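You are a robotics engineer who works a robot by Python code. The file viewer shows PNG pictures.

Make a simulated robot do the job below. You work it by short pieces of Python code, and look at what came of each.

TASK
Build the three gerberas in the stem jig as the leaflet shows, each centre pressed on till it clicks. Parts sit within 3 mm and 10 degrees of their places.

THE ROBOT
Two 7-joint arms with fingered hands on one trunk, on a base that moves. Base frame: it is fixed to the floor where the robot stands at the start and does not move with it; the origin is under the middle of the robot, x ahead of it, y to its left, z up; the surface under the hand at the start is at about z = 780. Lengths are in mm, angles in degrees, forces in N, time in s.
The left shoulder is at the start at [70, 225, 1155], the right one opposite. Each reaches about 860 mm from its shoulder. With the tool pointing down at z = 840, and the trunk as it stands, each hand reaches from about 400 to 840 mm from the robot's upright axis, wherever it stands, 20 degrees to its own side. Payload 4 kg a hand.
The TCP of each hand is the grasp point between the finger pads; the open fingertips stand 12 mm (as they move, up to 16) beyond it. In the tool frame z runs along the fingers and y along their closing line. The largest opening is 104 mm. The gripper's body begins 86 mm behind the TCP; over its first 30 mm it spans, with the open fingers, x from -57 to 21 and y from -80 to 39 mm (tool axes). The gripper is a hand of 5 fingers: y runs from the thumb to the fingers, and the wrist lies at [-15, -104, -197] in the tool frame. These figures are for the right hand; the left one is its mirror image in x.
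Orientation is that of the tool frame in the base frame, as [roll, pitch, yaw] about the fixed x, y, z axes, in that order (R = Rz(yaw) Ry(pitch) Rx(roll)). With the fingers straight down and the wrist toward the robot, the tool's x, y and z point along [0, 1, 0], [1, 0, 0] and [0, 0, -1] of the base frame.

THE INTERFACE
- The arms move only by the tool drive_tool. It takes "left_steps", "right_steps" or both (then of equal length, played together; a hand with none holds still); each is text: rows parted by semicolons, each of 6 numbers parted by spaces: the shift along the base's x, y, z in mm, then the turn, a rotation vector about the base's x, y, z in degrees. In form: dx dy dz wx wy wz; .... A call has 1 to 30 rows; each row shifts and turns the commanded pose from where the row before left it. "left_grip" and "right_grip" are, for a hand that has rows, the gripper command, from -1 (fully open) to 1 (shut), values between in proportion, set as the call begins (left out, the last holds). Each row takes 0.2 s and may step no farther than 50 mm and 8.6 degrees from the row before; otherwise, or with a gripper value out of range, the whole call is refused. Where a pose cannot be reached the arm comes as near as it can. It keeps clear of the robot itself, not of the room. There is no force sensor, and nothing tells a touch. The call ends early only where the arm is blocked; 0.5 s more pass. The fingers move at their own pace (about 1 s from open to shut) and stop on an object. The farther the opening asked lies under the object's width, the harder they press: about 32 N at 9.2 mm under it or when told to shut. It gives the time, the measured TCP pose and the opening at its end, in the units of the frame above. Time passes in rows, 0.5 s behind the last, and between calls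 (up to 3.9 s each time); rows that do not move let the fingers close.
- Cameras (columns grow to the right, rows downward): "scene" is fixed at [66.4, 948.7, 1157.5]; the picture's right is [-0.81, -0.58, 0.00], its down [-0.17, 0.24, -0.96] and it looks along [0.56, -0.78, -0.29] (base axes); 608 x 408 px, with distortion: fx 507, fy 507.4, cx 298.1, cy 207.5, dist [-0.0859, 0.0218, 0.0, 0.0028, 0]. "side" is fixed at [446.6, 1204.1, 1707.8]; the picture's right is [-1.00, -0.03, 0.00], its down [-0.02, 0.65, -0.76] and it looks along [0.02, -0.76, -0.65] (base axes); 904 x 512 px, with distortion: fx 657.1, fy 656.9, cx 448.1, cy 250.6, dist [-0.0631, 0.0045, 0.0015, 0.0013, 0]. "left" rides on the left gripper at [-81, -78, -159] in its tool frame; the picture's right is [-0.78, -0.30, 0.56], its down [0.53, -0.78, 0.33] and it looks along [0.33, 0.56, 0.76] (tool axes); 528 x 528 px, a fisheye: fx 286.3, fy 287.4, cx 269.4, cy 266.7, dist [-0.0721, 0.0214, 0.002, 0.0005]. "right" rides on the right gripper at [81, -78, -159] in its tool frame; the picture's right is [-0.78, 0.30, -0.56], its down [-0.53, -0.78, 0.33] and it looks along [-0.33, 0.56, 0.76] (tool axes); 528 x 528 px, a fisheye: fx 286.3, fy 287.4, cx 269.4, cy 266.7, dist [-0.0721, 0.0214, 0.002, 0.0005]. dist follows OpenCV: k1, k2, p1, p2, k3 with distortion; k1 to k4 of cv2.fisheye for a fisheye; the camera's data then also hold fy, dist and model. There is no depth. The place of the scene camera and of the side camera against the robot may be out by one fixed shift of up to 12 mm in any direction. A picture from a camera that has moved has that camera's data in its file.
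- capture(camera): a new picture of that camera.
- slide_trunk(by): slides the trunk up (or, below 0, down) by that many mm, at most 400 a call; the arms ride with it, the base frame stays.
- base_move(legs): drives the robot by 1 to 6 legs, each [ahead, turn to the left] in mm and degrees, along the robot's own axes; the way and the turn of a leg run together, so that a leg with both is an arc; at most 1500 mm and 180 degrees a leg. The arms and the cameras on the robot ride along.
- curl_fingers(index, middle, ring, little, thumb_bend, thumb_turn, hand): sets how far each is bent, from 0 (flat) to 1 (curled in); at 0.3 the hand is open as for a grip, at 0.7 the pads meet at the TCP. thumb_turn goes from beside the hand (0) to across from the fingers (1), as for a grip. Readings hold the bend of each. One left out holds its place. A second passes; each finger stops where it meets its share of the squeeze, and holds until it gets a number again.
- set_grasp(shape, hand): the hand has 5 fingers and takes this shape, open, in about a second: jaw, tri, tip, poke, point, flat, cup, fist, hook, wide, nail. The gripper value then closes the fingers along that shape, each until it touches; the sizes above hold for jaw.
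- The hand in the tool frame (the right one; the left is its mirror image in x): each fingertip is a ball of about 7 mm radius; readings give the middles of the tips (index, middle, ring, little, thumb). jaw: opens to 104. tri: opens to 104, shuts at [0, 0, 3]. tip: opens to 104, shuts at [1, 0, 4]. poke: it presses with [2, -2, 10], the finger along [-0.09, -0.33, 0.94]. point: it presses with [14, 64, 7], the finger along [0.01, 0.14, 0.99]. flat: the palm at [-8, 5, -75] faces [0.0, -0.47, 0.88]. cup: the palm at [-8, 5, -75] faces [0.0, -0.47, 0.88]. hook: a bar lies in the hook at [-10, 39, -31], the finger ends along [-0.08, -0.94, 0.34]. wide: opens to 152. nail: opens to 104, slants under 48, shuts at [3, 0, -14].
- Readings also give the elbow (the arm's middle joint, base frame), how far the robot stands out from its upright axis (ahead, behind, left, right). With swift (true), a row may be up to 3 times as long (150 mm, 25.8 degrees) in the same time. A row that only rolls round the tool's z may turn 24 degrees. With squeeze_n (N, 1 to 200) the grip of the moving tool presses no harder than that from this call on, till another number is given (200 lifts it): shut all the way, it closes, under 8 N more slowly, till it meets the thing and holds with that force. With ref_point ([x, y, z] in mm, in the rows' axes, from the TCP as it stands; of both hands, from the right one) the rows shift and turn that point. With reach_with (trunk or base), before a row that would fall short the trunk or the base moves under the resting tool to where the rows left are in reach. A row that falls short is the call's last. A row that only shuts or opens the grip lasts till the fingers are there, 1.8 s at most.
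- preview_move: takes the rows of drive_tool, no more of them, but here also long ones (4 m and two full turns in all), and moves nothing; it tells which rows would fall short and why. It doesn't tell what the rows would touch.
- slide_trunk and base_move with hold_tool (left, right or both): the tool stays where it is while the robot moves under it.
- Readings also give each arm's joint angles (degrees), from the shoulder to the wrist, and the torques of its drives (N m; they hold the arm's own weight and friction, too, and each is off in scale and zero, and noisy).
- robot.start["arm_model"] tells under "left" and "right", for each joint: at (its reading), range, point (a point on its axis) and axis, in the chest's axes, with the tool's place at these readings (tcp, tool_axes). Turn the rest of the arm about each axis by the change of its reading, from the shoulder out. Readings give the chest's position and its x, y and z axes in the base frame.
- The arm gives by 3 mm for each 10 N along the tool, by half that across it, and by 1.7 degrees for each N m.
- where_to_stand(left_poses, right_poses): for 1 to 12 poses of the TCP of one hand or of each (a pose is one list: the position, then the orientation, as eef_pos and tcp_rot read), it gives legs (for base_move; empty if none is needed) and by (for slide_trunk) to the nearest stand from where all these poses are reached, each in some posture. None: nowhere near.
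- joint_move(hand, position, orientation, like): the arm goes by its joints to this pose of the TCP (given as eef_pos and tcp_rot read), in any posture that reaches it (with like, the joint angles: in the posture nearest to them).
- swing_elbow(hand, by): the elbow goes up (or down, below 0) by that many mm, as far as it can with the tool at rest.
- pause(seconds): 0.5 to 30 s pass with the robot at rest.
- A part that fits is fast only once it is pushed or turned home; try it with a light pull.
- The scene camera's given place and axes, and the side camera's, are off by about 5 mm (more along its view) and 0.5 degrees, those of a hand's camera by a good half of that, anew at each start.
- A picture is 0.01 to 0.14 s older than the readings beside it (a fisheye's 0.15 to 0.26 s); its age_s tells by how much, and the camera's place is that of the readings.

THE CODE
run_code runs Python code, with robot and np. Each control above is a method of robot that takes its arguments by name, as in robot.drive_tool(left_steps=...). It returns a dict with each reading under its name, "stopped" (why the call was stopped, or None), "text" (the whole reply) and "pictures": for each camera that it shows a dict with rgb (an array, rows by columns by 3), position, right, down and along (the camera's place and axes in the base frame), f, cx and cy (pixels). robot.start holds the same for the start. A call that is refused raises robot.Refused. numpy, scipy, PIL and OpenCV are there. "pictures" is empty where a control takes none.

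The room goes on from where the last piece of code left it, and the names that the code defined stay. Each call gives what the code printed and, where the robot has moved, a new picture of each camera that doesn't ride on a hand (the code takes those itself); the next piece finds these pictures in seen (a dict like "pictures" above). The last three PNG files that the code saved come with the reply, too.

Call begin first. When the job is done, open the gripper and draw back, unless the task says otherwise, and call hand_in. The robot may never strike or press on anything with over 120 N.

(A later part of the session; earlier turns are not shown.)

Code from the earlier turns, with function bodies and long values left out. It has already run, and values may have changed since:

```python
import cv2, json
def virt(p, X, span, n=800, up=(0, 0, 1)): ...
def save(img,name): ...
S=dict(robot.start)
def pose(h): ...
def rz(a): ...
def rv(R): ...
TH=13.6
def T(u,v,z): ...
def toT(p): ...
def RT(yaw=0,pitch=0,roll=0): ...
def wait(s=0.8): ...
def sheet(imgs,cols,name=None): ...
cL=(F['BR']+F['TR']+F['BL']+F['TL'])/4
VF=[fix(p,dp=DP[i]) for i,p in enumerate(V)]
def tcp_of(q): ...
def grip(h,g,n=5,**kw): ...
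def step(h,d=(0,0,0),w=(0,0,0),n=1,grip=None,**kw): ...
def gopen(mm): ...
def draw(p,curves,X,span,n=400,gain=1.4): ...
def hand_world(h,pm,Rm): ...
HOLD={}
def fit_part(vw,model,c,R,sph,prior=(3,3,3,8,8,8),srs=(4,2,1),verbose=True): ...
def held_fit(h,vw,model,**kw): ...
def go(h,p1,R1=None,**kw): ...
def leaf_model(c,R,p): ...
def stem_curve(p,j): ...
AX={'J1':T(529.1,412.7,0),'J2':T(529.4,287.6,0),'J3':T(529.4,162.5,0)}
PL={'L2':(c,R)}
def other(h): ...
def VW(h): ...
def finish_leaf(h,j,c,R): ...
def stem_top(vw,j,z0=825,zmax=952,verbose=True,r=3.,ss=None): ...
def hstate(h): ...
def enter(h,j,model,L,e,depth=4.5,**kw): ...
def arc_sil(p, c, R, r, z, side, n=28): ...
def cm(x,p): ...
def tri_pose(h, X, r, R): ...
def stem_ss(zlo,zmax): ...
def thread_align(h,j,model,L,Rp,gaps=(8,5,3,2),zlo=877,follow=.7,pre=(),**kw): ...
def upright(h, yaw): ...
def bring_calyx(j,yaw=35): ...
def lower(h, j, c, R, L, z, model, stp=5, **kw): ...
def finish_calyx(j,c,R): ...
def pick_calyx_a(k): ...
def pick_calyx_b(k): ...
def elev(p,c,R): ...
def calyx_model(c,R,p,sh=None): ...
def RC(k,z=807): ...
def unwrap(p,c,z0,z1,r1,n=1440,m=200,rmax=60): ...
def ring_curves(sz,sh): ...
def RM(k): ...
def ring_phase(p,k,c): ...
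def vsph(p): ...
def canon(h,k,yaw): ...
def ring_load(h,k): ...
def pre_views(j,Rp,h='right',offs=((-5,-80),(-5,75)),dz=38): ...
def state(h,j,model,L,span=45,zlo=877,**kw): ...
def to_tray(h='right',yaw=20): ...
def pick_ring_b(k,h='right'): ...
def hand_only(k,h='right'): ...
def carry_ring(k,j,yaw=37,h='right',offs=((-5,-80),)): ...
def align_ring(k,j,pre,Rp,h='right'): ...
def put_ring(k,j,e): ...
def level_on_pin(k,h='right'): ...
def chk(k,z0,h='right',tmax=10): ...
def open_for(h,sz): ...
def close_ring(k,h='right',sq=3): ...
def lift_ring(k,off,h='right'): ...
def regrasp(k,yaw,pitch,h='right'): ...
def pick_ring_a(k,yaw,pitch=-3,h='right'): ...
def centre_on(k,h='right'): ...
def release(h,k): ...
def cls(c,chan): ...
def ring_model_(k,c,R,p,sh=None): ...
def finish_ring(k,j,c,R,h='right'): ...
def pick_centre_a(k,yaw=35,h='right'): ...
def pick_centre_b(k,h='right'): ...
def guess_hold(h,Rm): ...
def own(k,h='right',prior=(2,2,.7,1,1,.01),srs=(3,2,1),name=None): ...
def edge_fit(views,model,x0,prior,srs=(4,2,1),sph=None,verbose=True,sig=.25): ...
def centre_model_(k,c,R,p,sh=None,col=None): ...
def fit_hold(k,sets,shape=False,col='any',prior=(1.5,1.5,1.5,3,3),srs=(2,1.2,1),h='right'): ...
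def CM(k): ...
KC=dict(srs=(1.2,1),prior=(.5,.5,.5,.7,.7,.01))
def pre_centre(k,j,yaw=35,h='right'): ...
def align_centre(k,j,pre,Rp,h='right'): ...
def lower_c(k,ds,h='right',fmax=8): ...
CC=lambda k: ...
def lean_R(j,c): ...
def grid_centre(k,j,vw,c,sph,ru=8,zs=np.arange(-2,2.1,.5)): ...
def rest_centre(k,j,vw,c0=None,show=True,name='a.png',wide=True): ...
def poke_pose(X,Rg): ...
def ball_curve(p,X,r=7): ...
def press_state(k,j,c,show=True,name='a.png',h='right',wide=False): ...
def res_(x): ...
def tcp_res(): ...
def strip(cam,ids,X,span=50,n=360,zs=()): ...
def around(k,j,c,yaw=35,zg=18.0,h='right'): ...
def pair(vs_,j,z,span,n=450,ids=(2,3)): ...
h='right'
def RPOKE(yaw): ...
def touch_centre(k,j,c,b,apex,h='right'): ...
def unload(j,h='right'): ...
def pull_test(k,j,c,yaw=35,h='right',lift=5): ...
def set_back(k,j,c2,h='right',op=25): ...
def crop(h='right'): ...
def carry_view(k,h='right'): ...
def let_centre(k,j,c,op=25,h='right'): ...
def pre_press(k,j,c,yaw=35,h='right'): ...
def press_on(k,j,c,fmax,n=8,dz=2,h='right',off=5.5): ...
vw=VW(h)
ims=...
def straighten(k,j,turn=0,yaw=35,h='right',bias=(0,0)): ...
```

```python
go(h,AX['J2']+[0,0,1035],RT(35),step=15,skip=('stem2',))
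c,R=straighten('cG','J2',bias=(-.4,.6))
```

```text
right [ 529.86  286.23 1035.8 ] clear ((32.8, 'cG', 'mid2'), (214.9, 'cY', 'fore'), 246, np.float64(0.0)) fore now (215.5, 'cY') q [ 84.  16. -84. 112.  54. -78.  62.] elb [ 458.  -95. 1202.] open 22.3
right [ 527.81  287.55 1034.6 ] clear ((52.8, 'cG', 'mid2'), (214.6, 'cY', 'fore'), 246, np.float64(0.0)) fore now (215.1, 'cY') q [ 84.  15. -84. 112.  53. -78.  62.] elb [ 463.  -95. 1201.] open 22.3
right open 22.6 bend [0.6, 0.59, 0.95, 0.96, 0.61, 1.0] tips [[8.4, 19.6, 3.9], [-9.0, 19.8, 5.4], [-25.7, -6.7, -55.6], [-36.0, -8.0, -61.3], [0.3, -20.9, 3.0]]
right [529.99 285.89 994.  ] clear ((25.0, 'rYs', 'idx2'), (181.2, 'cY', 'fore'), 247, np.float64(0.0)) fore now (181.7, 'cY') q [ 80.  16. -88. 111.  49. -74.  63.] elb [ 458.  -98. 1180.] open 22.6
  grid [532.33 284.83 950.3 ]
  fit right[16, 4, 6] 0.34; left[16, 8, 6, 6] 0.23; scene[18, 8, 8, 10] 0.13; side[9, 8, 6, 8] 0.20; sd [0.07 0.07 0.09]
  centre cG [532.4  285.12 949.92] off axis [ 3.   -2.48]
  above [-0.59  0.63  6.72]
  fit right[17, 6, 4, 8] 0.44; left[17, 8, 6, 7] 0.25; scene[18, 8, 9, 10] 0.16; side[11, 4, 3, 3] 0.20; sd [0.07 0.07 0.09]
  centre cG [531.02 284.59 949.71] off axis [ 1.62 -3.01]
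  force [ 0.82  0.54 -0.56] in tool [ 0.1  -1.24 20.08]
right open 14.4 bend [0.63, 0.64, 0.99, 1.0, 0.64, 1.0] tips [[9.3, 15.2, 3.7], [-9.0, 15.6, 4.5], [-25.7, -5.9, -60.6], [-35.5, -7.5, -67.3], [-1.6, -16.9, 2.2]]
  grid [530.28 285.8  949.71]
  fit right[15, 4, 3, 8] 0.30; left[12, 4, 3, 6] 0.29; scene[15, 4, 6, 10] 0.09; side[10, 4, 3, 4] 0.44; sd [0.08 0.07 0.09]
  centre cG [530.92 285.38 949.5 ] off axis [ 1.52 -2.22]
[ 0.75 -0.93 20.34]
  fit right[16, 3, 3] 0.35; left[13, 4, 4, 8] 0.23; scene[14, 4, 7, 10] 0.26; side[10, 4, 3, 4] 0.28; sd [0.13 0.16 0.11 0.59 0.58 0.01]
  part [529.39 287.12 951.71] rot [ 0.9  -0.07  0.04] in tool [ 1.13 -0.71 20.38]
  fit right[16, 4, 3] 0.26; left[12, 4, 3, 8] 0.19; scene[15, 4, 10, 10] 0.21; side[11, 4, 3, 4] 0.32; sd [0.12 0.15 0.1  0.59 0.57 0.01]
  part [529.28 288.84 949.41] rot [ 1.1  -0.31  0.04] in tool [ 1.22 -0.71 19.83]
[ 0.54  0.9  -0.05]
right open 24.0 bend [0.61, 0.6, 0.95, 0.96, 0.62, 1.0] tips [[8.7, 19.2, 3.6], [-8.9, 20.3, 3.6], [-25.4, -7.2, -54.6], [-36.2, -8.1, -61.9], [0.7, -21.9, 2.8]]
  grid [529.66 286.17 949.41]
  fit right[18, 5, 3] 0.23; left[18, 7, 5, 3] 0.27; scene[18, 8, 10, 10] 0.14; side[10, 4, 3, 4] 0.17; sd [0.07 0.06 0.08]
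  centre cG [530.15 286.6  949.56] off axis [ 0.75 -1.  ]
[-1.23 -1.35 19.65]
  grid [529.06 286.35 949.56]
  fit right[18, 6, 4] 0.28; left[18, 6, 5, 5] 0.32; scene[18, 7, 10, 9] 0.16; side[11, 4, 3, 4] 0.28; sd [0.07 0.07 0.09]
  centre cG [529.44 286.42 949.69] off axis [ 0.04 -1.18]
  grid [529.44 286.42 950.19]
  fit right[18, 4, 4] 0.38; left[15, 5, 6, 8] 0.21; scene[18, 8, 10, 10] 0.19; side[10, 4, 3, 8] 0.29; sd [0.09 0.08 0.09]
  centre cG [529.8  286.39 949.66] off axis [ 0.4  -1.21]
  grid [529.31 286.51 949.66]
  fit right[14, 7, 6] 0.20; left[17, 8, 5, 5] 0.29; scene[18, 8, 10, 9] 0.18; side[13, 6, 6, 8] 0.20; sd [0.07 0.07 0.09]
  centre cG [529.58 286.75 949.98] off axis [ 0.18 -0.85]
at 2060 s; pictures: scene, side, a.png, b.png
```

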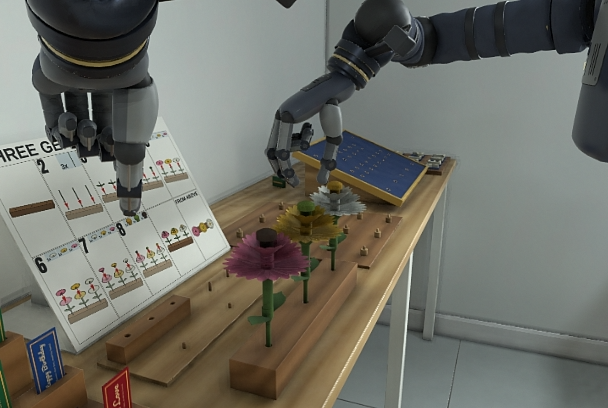

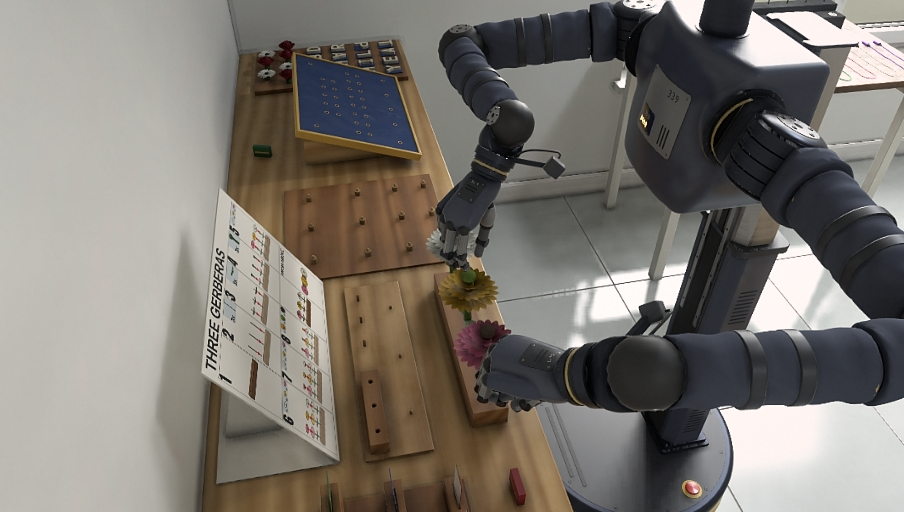

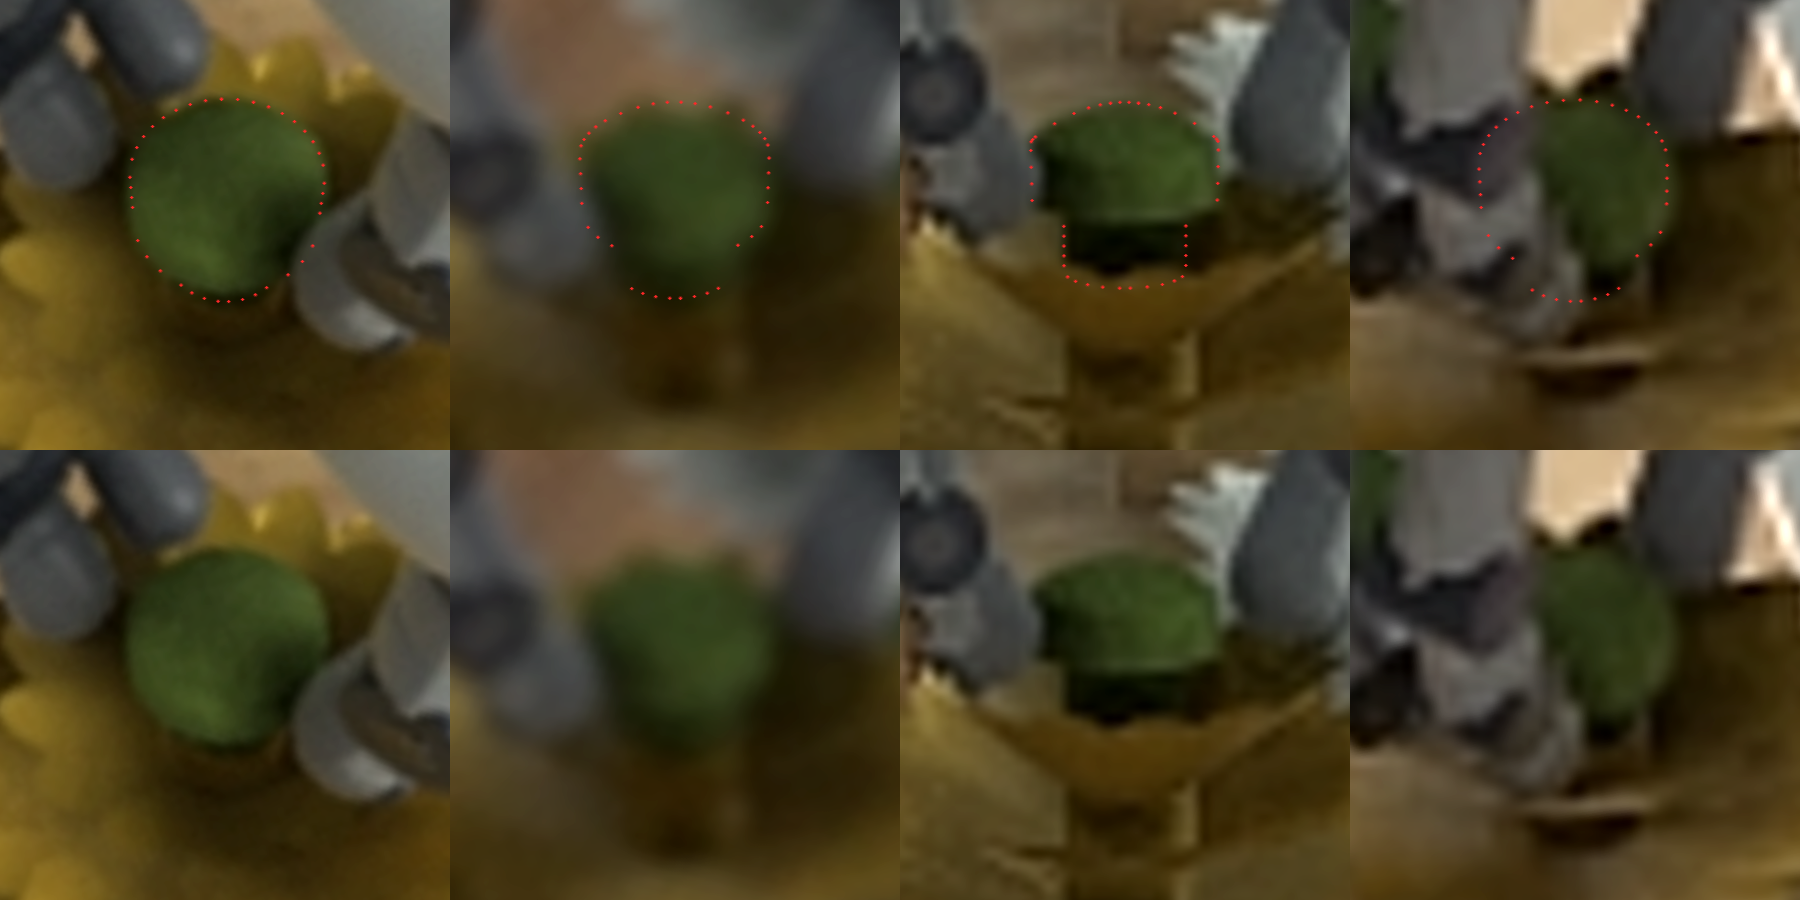

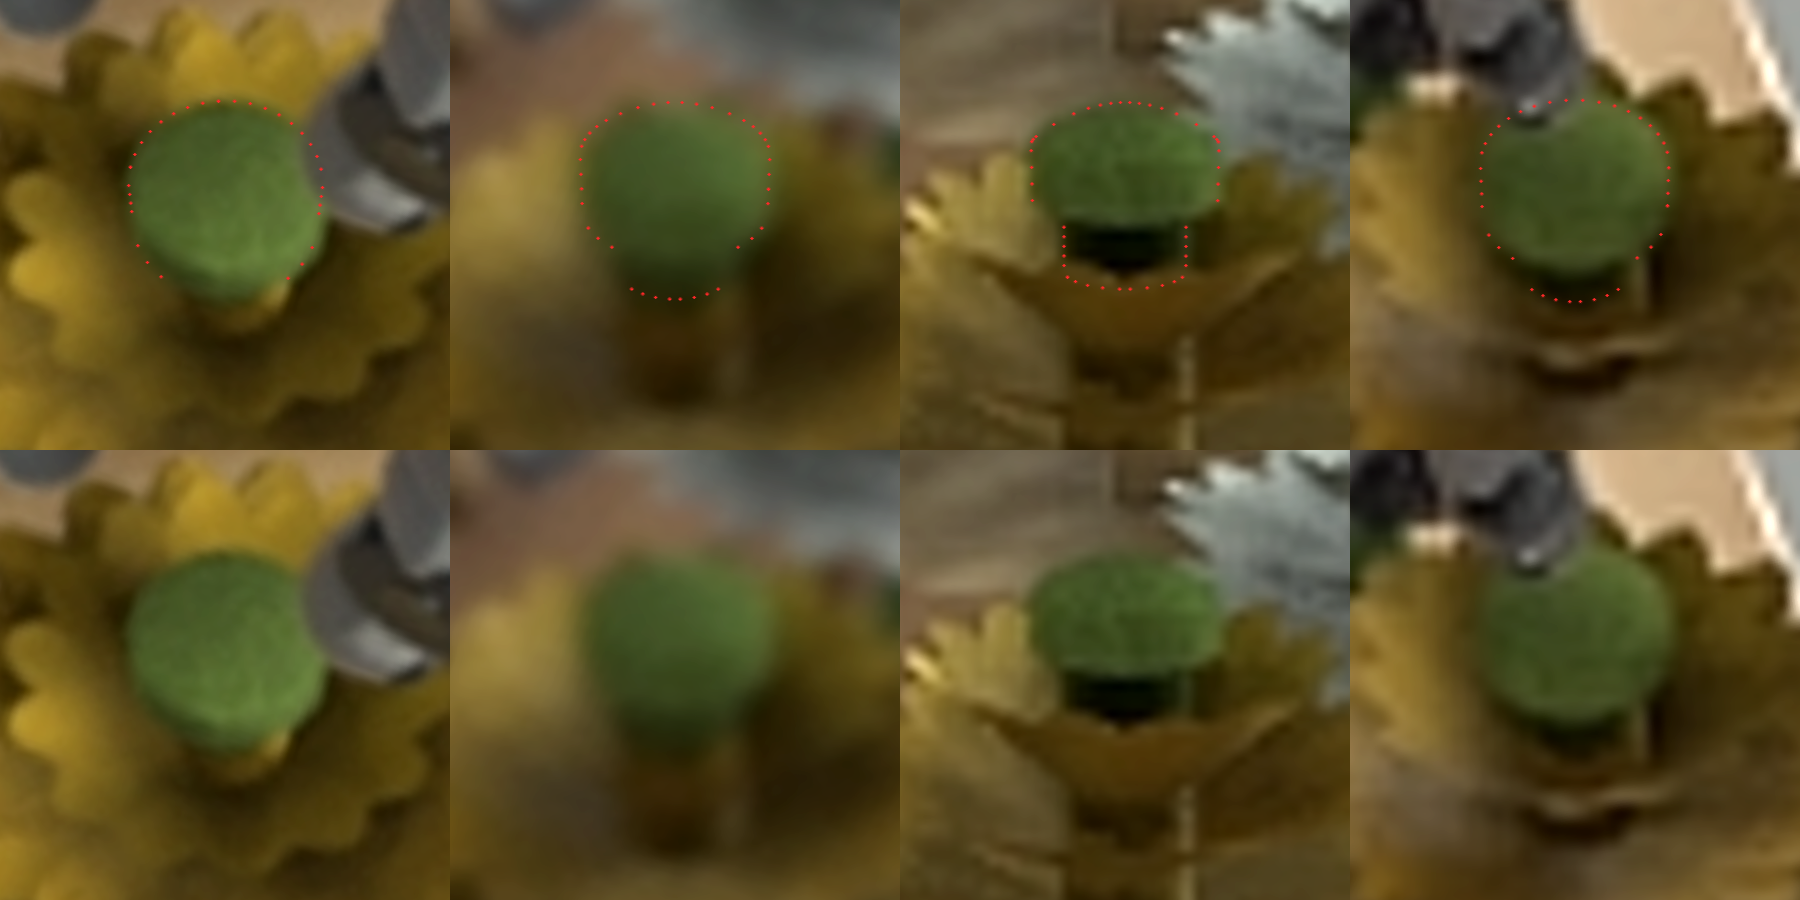

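```python
go(h,AX['J2']+[0,0,1040],RT(35),step=15,skip=('stem2',))
go(h,T(430,200,1040),RT(25),step=20)
sets=[]
for v_,z_ in((200,950),(90,930)):
    go(h,T(420,v_,z_),RT(25,-25),step=15); sets.append(VW(h)); print([p.get('n') for p in sets[-1]],toT(sets[-1][0]['position']))
vw=sets[-1]; ims=[]
for s_ in sets: s_[0]['sph']=hand_world(h,*tcp_of(s_[0]))
for j,l,k_,col in(('J1','L1','cD','P'),('J2','L2','cG','Y'),('J3','L3','cY','W')):
    c0,R0=PL[l]; vs_=[sets[0][0],sets[1][0],vw[2]]
    cl,Rl=fit_part(vs_,leaf_model,c0,R0,None,prior=(1.5,1.5,1,1.5,1.5,8),srs=(4,2.5,1.5,1),verbose=False); print(l,toT(cl-AX[j]),toT(rv(Rl@rz(-TH))))
    cc,_R=rest_centre(k_,j,vw,show=False)
    ims.append(draw(sets[1][0] if j=='J3' else sets[0][0],[],AX[j]+[0,0,900],190,600,gain=1.2))
_=sheet(ims,3,'a.png')
_=sheet([np.clip(virt(vw[2],AX['J2']+[0,0,900],300,800)['rgb']*1.3,0,255).astype(np.uint8),np.clip(virt(sets[0][0],cL,430,800)['rgb'],0,255).astype(np.uint8)],2,'b.png')
```

```text
right [ 529.39  287.27 1041.1 ] clear ((30.9, 'cG', 'idx2'), (212.1, 'cY', 'fore'), 246, np.float64(0.0)) fore now (220.1, 'cY') q [ 85.  15. -84. 112.  54. -78.  62.] elb [ 463.  -92. 1206.] open 24.0
right [ 430.02  198.45 1039.2 ] clear ((57.7, 'cG', 'idx2'), (227.6, 'cY', 'fore'), 271, np.float64(0.0)) fore now (263.3, 'cY') q [ 83.  26. -84. 139.  50. -94.  84.] elb [ 440. -151. 1201.] open 24.0
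Traceback (most recent call last):
  File "code229", line 5, in <module>
    go(h,T(420,v_,z_),RT(25,-25),step=15); sets.append(VW(h)); print([p.get('n') for p in sets[-1]],toT(sets[-1][0]['position']))
    ~~^^^^^^^^^^^^^^^^^^^^^^^^^^^^^^^^^^^
  File "code56", line 7, in go
    R1=CMD[h][1] if R1 is None else R1; okprev(h,p1,R1); _go(h,p1,R1,**kw)
                                        ~~~~~~^^^^^^^^^
  File "code56", line 4, in okprev
    if 'every row is in reach' not in t: raise RuntimeError(t[:400])
                                         ^^^^^^^^^^^^^^^^^^^^^^^^^^^
RuntimeError: right hand would fall short: row 2, 3, 4 (row 2: joint 4 at its end (1 is at the shoulder); short by 14.0 mm and 4.0 degrees; another posture of the arm reaches the last pose; with reach_with the robot looks for a place from which the rows are in reach)
right fingertips at the last pose, as now bent (base frame): [[370.0, 312.0, 955.0], [381.0, 299.0, 955.0], [352.0, 256.0, 997.0], [356.0, 245.0,
at 2063 s; pictures: scene, side
```

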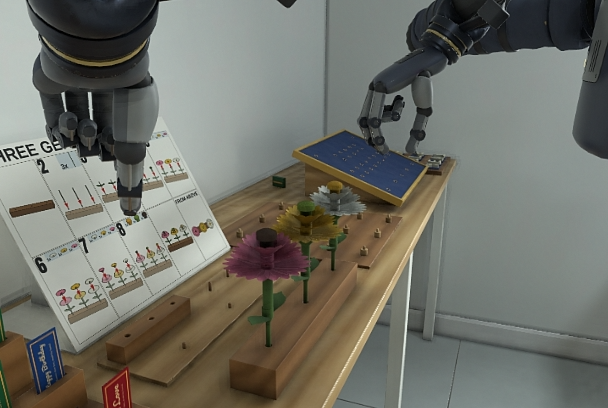

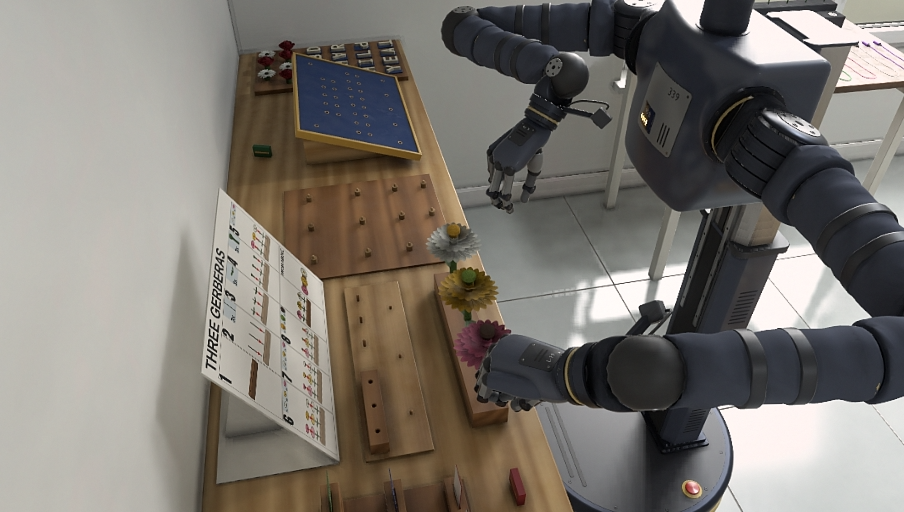

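```python
sets=[]
for p_,R_ in((T(455,190,1000),RT(35,-20)),(T(450,50,960),RT(50,-20)),(T(445,50,890),RT(50,-25))):
    try:
        go(h,p_,R_,step=15,margin=20,fm=20); sets.append(VW(h)); print([p.get('n') for p in sets[-1]],toT(sets[-1][0]['position']))
    except RuntimeError as ex: print(str(ex)[:150])
vw=sets[-1]; ims=[]
for s_ in sets: s_[0]['sph']=hand_world(h,*tcp_of(s_[0]))
for j,l,k_,col in(('J1','L1','cD','P'),('J2','L2','cG','Y'),('J3','L3','cY','W')):
    c0,R0=PL[l]; vs_=[s_[0] for s_ in sets]+[vw[2]]
    cl,Rl=fit_part(vs_,leaf_model,c0,R0,None,prior=(1.5,1.5,1,1.5,1.5,8),srs=(4,2.5,1.5,1),verbose=False); print(l,toT(cl-AX[j]),toT(rv(Rl@rz(-TH))))
    cc,_R=rest_centre(k_,j,vw,show=False)
    ims.append(draw(vw[0],[],AX[j]+[0,0,900],190,600,gain=1.2))
_=sheet(ims,3,'a.png')
_=sheet([np.clip(virt(vw[2],AX['J2']+[0,0,900],300,800)['rgb']*1.3,0,255).astype(np.uint8),np.clip(virt(sets[0][0],cL,430,800)['rgb'],0,255).astype(np.uint8)],2,'b.png')
```

```text
right hand would fall short: row 2, 3 (row 2: joint 4 at its end (1 is at the shoulder); short by 4.0 mm and 2.0 degrees; the last pose is in reach wi
right hand would fall short: row 1, 2, 3, 4 (row 1: joint 4 at its end (1 is at the shoulder); short by 11.0 mm and 2.0 degrees; another posture of th
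right hand would fall short: row 1, 2, 3, 4, 5 (row 1: joint 4 at its end (1 is at the shoulder); short by 7.0 mm and 1.0 degrees; another posture of 
Traceback (most recent call last):
  File "code230", line 6, in <module>
    vw=sets[-1]; ims=[]
       ~~~~^^^^
IndexError: list index out of range
at 2063 s; pictures: scene, side
```

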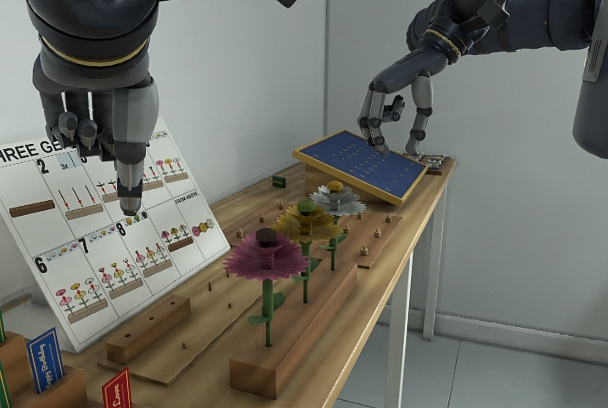

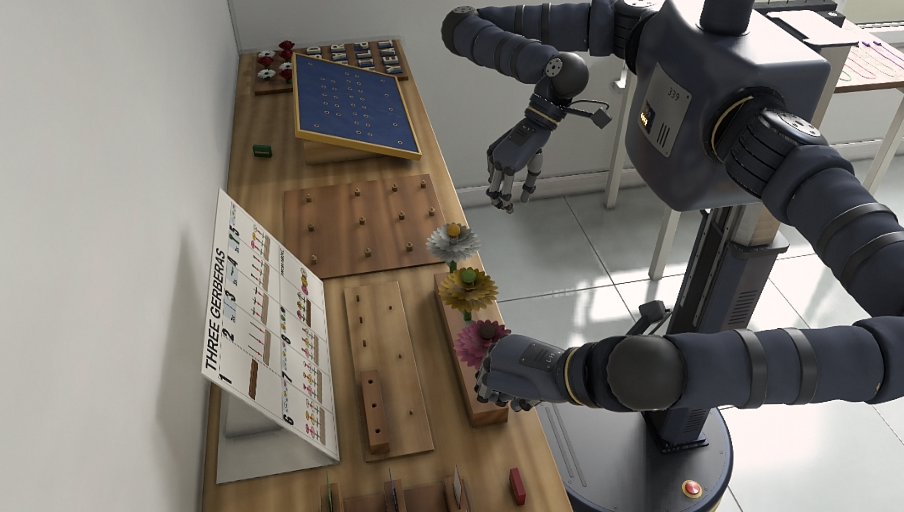

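```python
sets=[]
go(h,T(430,300,1040),RT(20),step=15); go(h,T(420,300,960),RT(20,-25),step=15); sets.append(VW(h))
go(h,T(430,300,1040),RT(20),step=15); go(h,T(530,250,1050),RT(30),step=15); go(h,T(620,20,1040),RT(50),step=20)
try:
    go(h,T(640,20,900),RT(60,-20),step=15,margin=20,fm=20); sets.append(VW(h))
except RuntimeError as ex: print(str(ex)[:150]); sets.append(VW(h))
vw=sets[-1]; ims=[]; print([p.get('n') for p in vw],toT(vw[0]['position']))
for s_ in sets: s_[0]['sph']=hand_world(h,*tcp_of(s_[0]))
for j,l,k_,col in(('J1','L1','cD','P'),('J2','L2','cG','Y'),('J3','L3','cY','W')):
    c0,R0=PL[l]; vs_=[sets[0][0],vw[2]]
    cl,Rl=fit_part(vs_,leaf_model,c0,R0,None,prior=(1.5,1.5,1,1.5,1.5,8),srs=(4,2.5,1.5,1),verbose=False); print(l,toT(cl-AX[j]),toT(rv(Rl@rz(-TH))))
    cc,_R=rest_centre(k_,j,vw,show=False)
    ims.append(draw(vw[0] if j=='J3' else sets[0][0],[],AX[j]+[0,0,900],190,600,gain=1.2))
_=sheet(ims,3,'a.png')
_=sheet([np.clip(virt(vw[2],AX['J2']+[0,0,900],300,800)['rgb']*1.3,0,255).astype(np.uint8),np.clip(virt(vw[0],cL,430,800)['rgb'],0,255).astype(np.uint8)],2,'b.png')
```

```text
right [ 429.13  299.8  1039.1 ] clear ((82.8, 'cG', 'mid2'), (223.3, 'cY', 'fore'), 243, np.float64(0.0)) fore now (229.6, 'cY') q [  86.    4.  -87.  124.   51. -100.   95.] elb [ 468.  -29. 1212.] open 24.0
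right [417.96 300.85 960.6 ] clear ((42.5, 'rYl', 'mid2'), (174.0, 'cY', 'fore'), 266, np.float64(0.0)) fore now (172.9, 'cY') q [  79.   -2. -115.  130.   10. -107.  113.] elb [ 461.   -0. 1164.] open 24.0
right [ 430.44  299.28 1041.6 ] clear ((47.6, 'rYm', 'mid2'), (196.9, 'cY', 'fore'), 243, np.float64(0.0)) fore now (228.1, 'cY') q [  85.    4.  -86.  124.   50. -100.   93.] elb [ 468.  -32. 1212.] open 24.0
right [ 531.22  251.85 1049.1 ] clear ((64.3, 'cG', 'mid2'), (233.2, 'cY', 'fore'), 257, np.float64(0.0)) fore now (232.7, 'cY') q [ 84.  20. -83. 116.  54. -81.  65.] elb [ 455. -121. 1206.] open 24.0
right [ 621.63   20.4  1039.8 ] clear ((64.3, 'cY', 'thb2'), (234.5, 'cY', 'fore'), 315, np.float64(0.0)) fore now (285.1, 'blue') q [ 81.  55. -78. 103.  88. -59.  -3.] elb [ 342. -284. 1209.] open 24.0
right [638.73  20.07 898.8 ] clear ((84.7, 'pegPs', 'thb2'), (165.4, 'blue', 'fore'), 517, np.float64(0.0)) fore now (165.0, 'blue') q [ 53.  54. -70.  90. 113. -33. -54.] elb [ 304. -284. 1116.] open 24.0
[29, 22, None, None] [ 503.99  -49.49 1023.92]
L1 [  0.38  -1.2  871.66] [0.17 0.53 2.52]
  grid [529.72 411.01 949.8 ]
  fit right[18, 8, 10, 8] 0.38; left[13, 8, 6, 8] 0.18; scene[18, 8, 10, 10] 0.19; side[18, 8, 6, 8] 0.16; sd [0.08 0.11 0.09]
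  centre cD [529.38 411.51 949.79] off axis [ 0.28 -1.19]
L2 [ -0.02  -1.01 871.68] [0.26 1.28 4.39]
  grid [529.53 286.02 949.8 ]
  fit right[17, 7, 9, 8] 0.23; left[18, 8, 5, 8] 0.21; scene[18, 8, 10, 10] 0.20; side[17, 7, 6, 8] 0.25; sd [0.07 0.13 0.08]
  centre cG [529.78 286.59 949.79] off axis [ 0.38 -1.01]
L3 [ -0.53  -0.4  871.77] [ 0.69  0.2  -1.11]
  grid [529.28 162.01 949.8 ]
  fit right[17, 8, 9, 10] 0.22; left[15, 8, 10, 5] 0.42; scene[18, 8, 10, 10] 0.16; side[17, 8, 6, 8] 0.24; sd [0.05 0.12 0.05]
  centre cY [529.47 161.31 949.73] off axis [ 0.07 -1.19]
at 2077 s; pictures: scene, side, a.png, b.png
```

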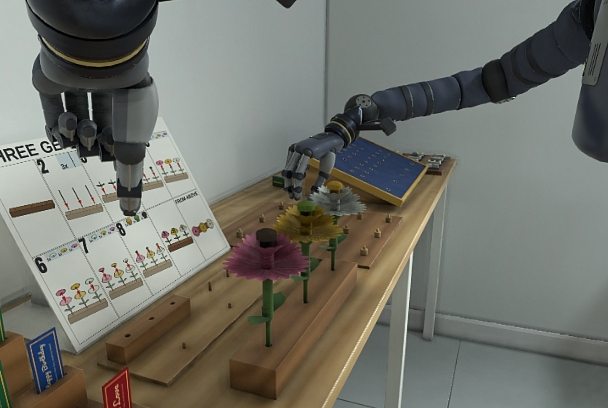

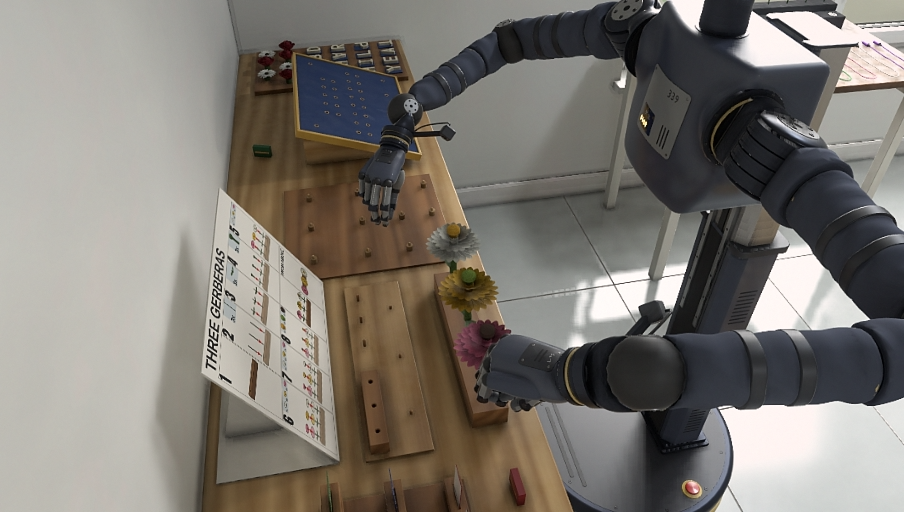

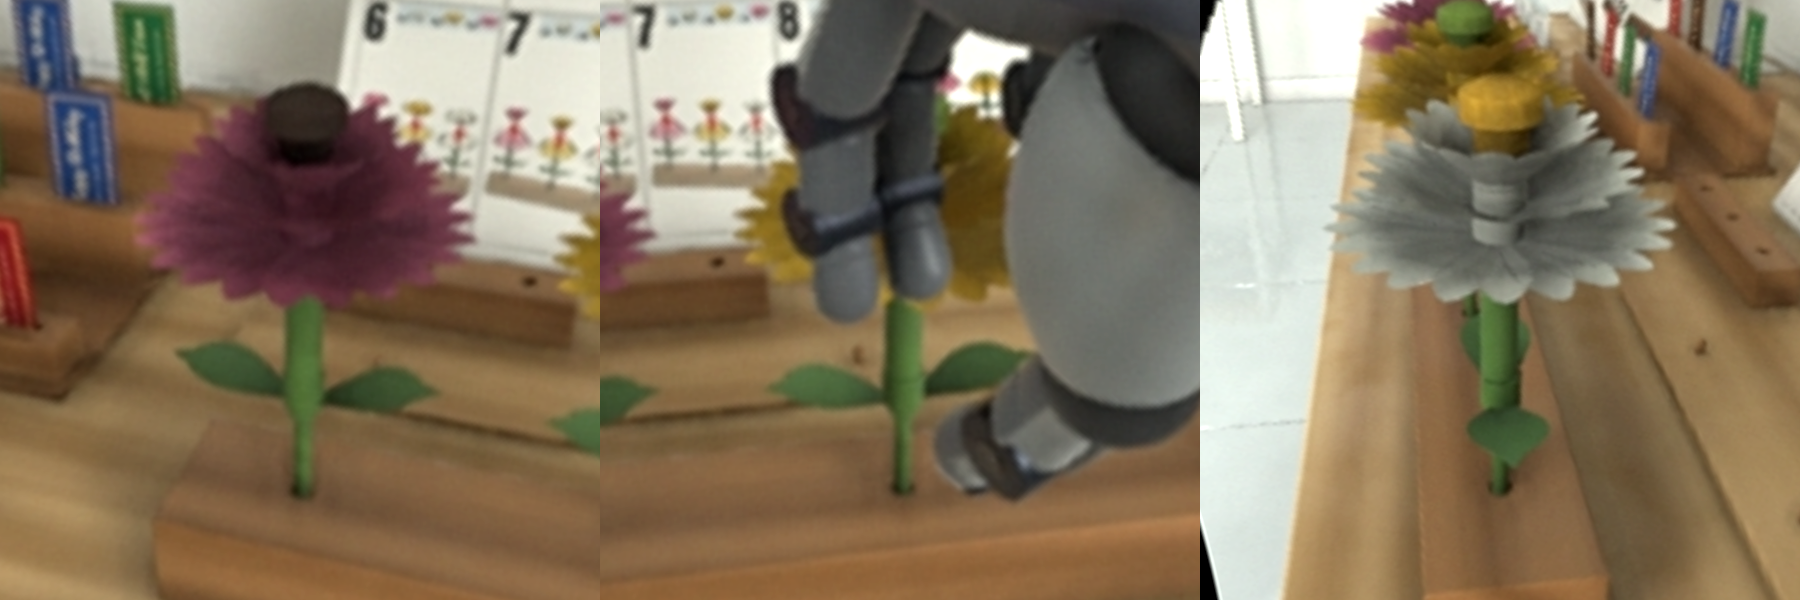

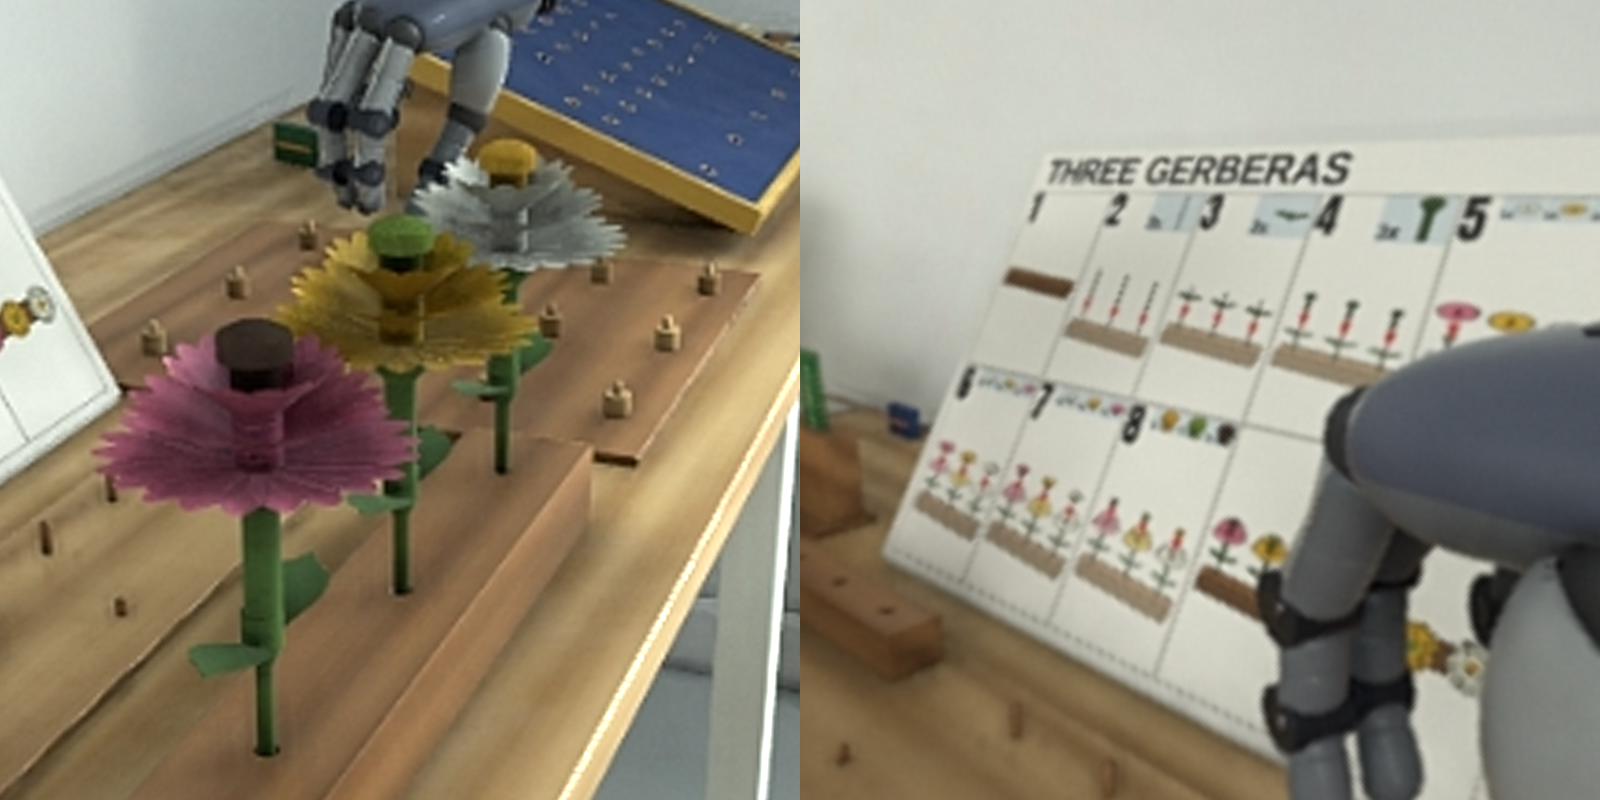

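```python
go(h,T(620,0,1040),RT(45),step=15); go(h,T(560,-40,1090),RT(40),step=15)
grip(h,-1,n=8,squeeze_n=200)
go('left',T(540,620,1100),RT(-45,-15),step=10); grip('left',-1,n=8,squeeze_n=200)
wait(10); vw=VW(h); ims=[]
for j,k_,col in(('J1','cD','P'),('J2','cG','Y'),('J3','cY','W')):
    cc,_R=rest_centre(k_,j,vw,show=False)
print(toT(pose('left')[0]),toT(pose('right')[0]),S['left_opening'],S['right_opening'])
lf=np.clip(virt(VF[23],cL,450,800)['rgb'],0,255).astype(np.uint8)
_=sheet([np.clip(virt(vw[2],AX['J2']+[0,0,900],300,800)['rgb']*1.3,0,255).astype(np.uint8),lf],2,'a.png')
```

```text
right [ 619.62    0.21 1041.3 ] clear ((94.5, 'pegPs', 'thb2'), (199.8, 'blue', 'fore'), 533, np.float64(0.0)) fore now (289.5, 'blue') q [ 81.  58. -78. 105.  86. -59.   1.] elb [ 328. -292. 1208.] open 24.0
right [ 560.1   -40.44 1090.9 ] clear ((155.8, 'rWm', 'idx2'), (304.6, 'blue', 'fore'), 546, np.float64(0.0)) fore now (334.5, 'blue') q [ 87.  70. -76. 117.  90. -64.   8.] elb [ 269. -329. 1231.] open 24.0
right open 102.8 bend [0.3, 0.3, 0.95, 0.96, 0.29, 0.97] tips [[8.4, 57.8, 3.0], [-7.5, 59.3, 3.2], [-25.4, -7.2, -54.6], [-36.2, -8.1, -61.9], [0.4, -59.0, 2.1]]
left [ 538.59  620.86 1099.8 ] clear ((117.7, 'cards', 'thb2'), (283.7, 'cards', 'fore'), 566, np.float64(0.0)) fore now (303.8, 'cards') q [ 113.   96. -105.  102.  124.  -58.  -46.] elb [ 136.  757. 1221.] open 23.3
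left open 97.3 bend [0.31, 0.93, 0.95, 0.96, 0.3, 0.97] tips [[-0.1, 58.4, 1.7], [9.3, -3.6, -46.0], [25.4, -7.6, -55.0], [36.8, -8.6, -62.1], [0.3, -60.3, 1.4]]
  grid [529.84 411.49 949.8 ]
  fit right[18, 8, 4, 8] 0.17; left[16, 6, 5, 8] 0.30; scene[18, 8, 10, 10] 0.17; side[18, 8, 6, 8] 0.20; sd [0.07 0.1  0.08]
  centre cD [529.45 411.5  949.92] off axis [ 0.35 -1.2 ]
  grid [529.53 286.02 949.8 ]
  fit right[18, 8, 5, 5] 0.23; left[18, 8, 5, 7] 0.27; scene[18, 8, 10, 9] 0.23; side[18, 6, 6, 8] 0.27; sd [0.07 0.1  0.08]
  centre cG [529.63 286.89 949.83] off axis [ 0.23 -0.71]
  grid [529.28 162.01 949.8 ]
  fit right[18, 8, 6, 8] 0.22; left[18, 8, 10] 0.35; scene[18, 8, 10, 10] 0.16; side[18, 8, 6, 8] 0.20; sd [0.06 0.09 0.08]
  centre cY [529.34 161.7  949.93] off axis [-0.06 -0.8 ]
[ 538.98  620.77 1099.4 ] [ 561.5   -39.75 1090.5 ] 97.3 102.8
at 2103 s; pictures: scene, side, a.png
```

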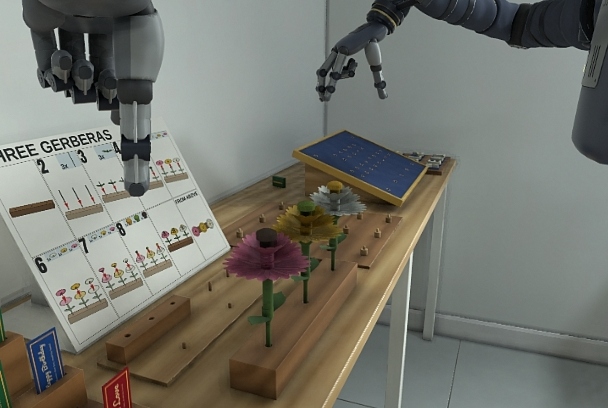

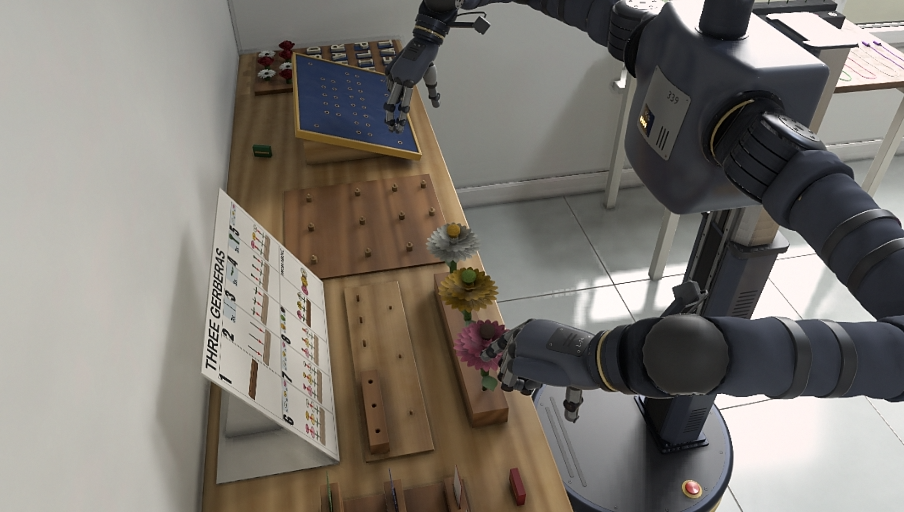

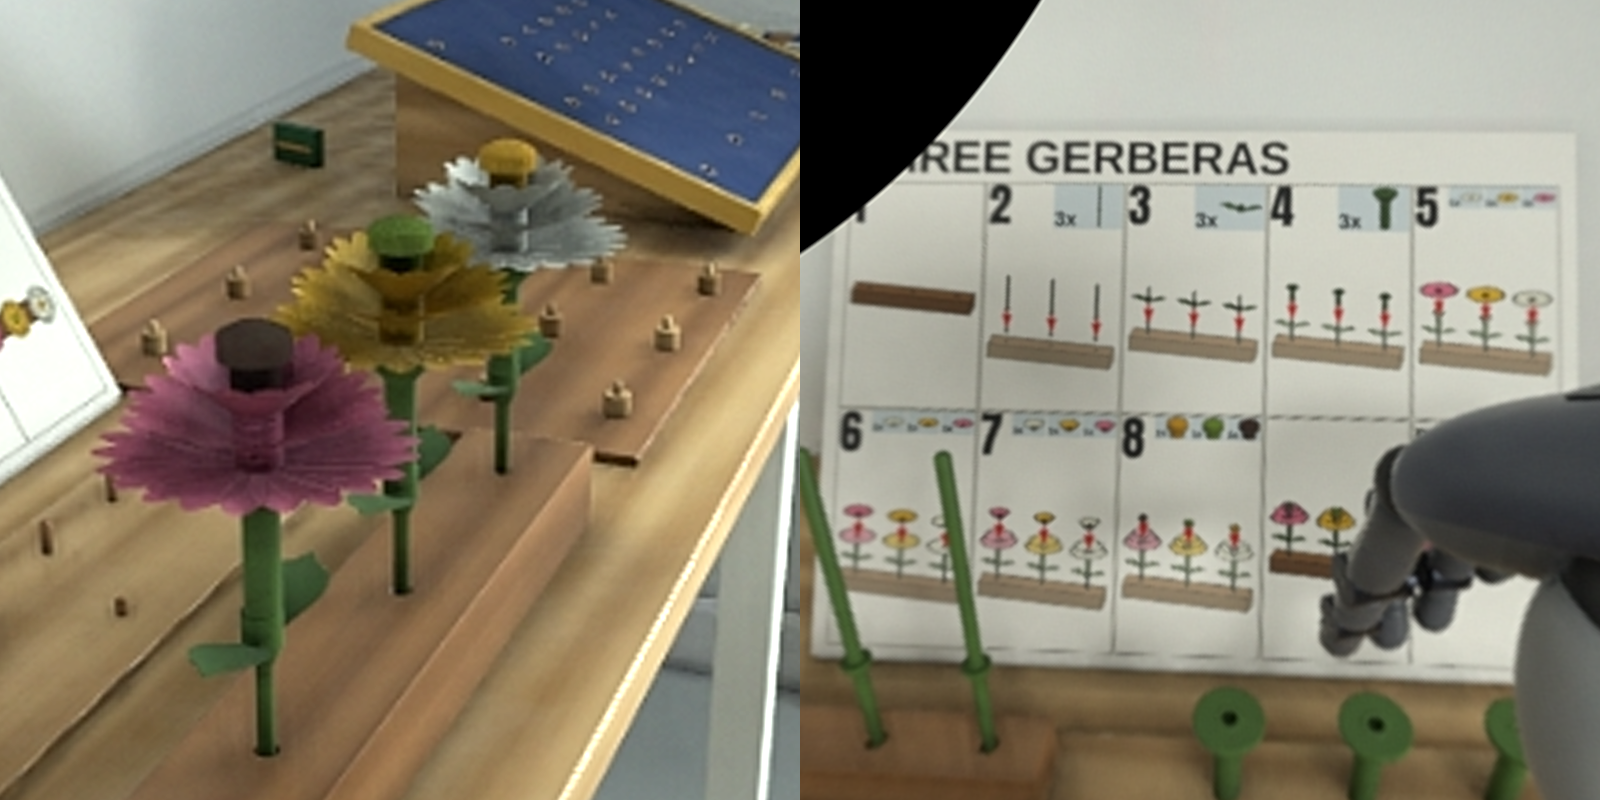

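Request:
hand_in()

```text
Handed in.
```

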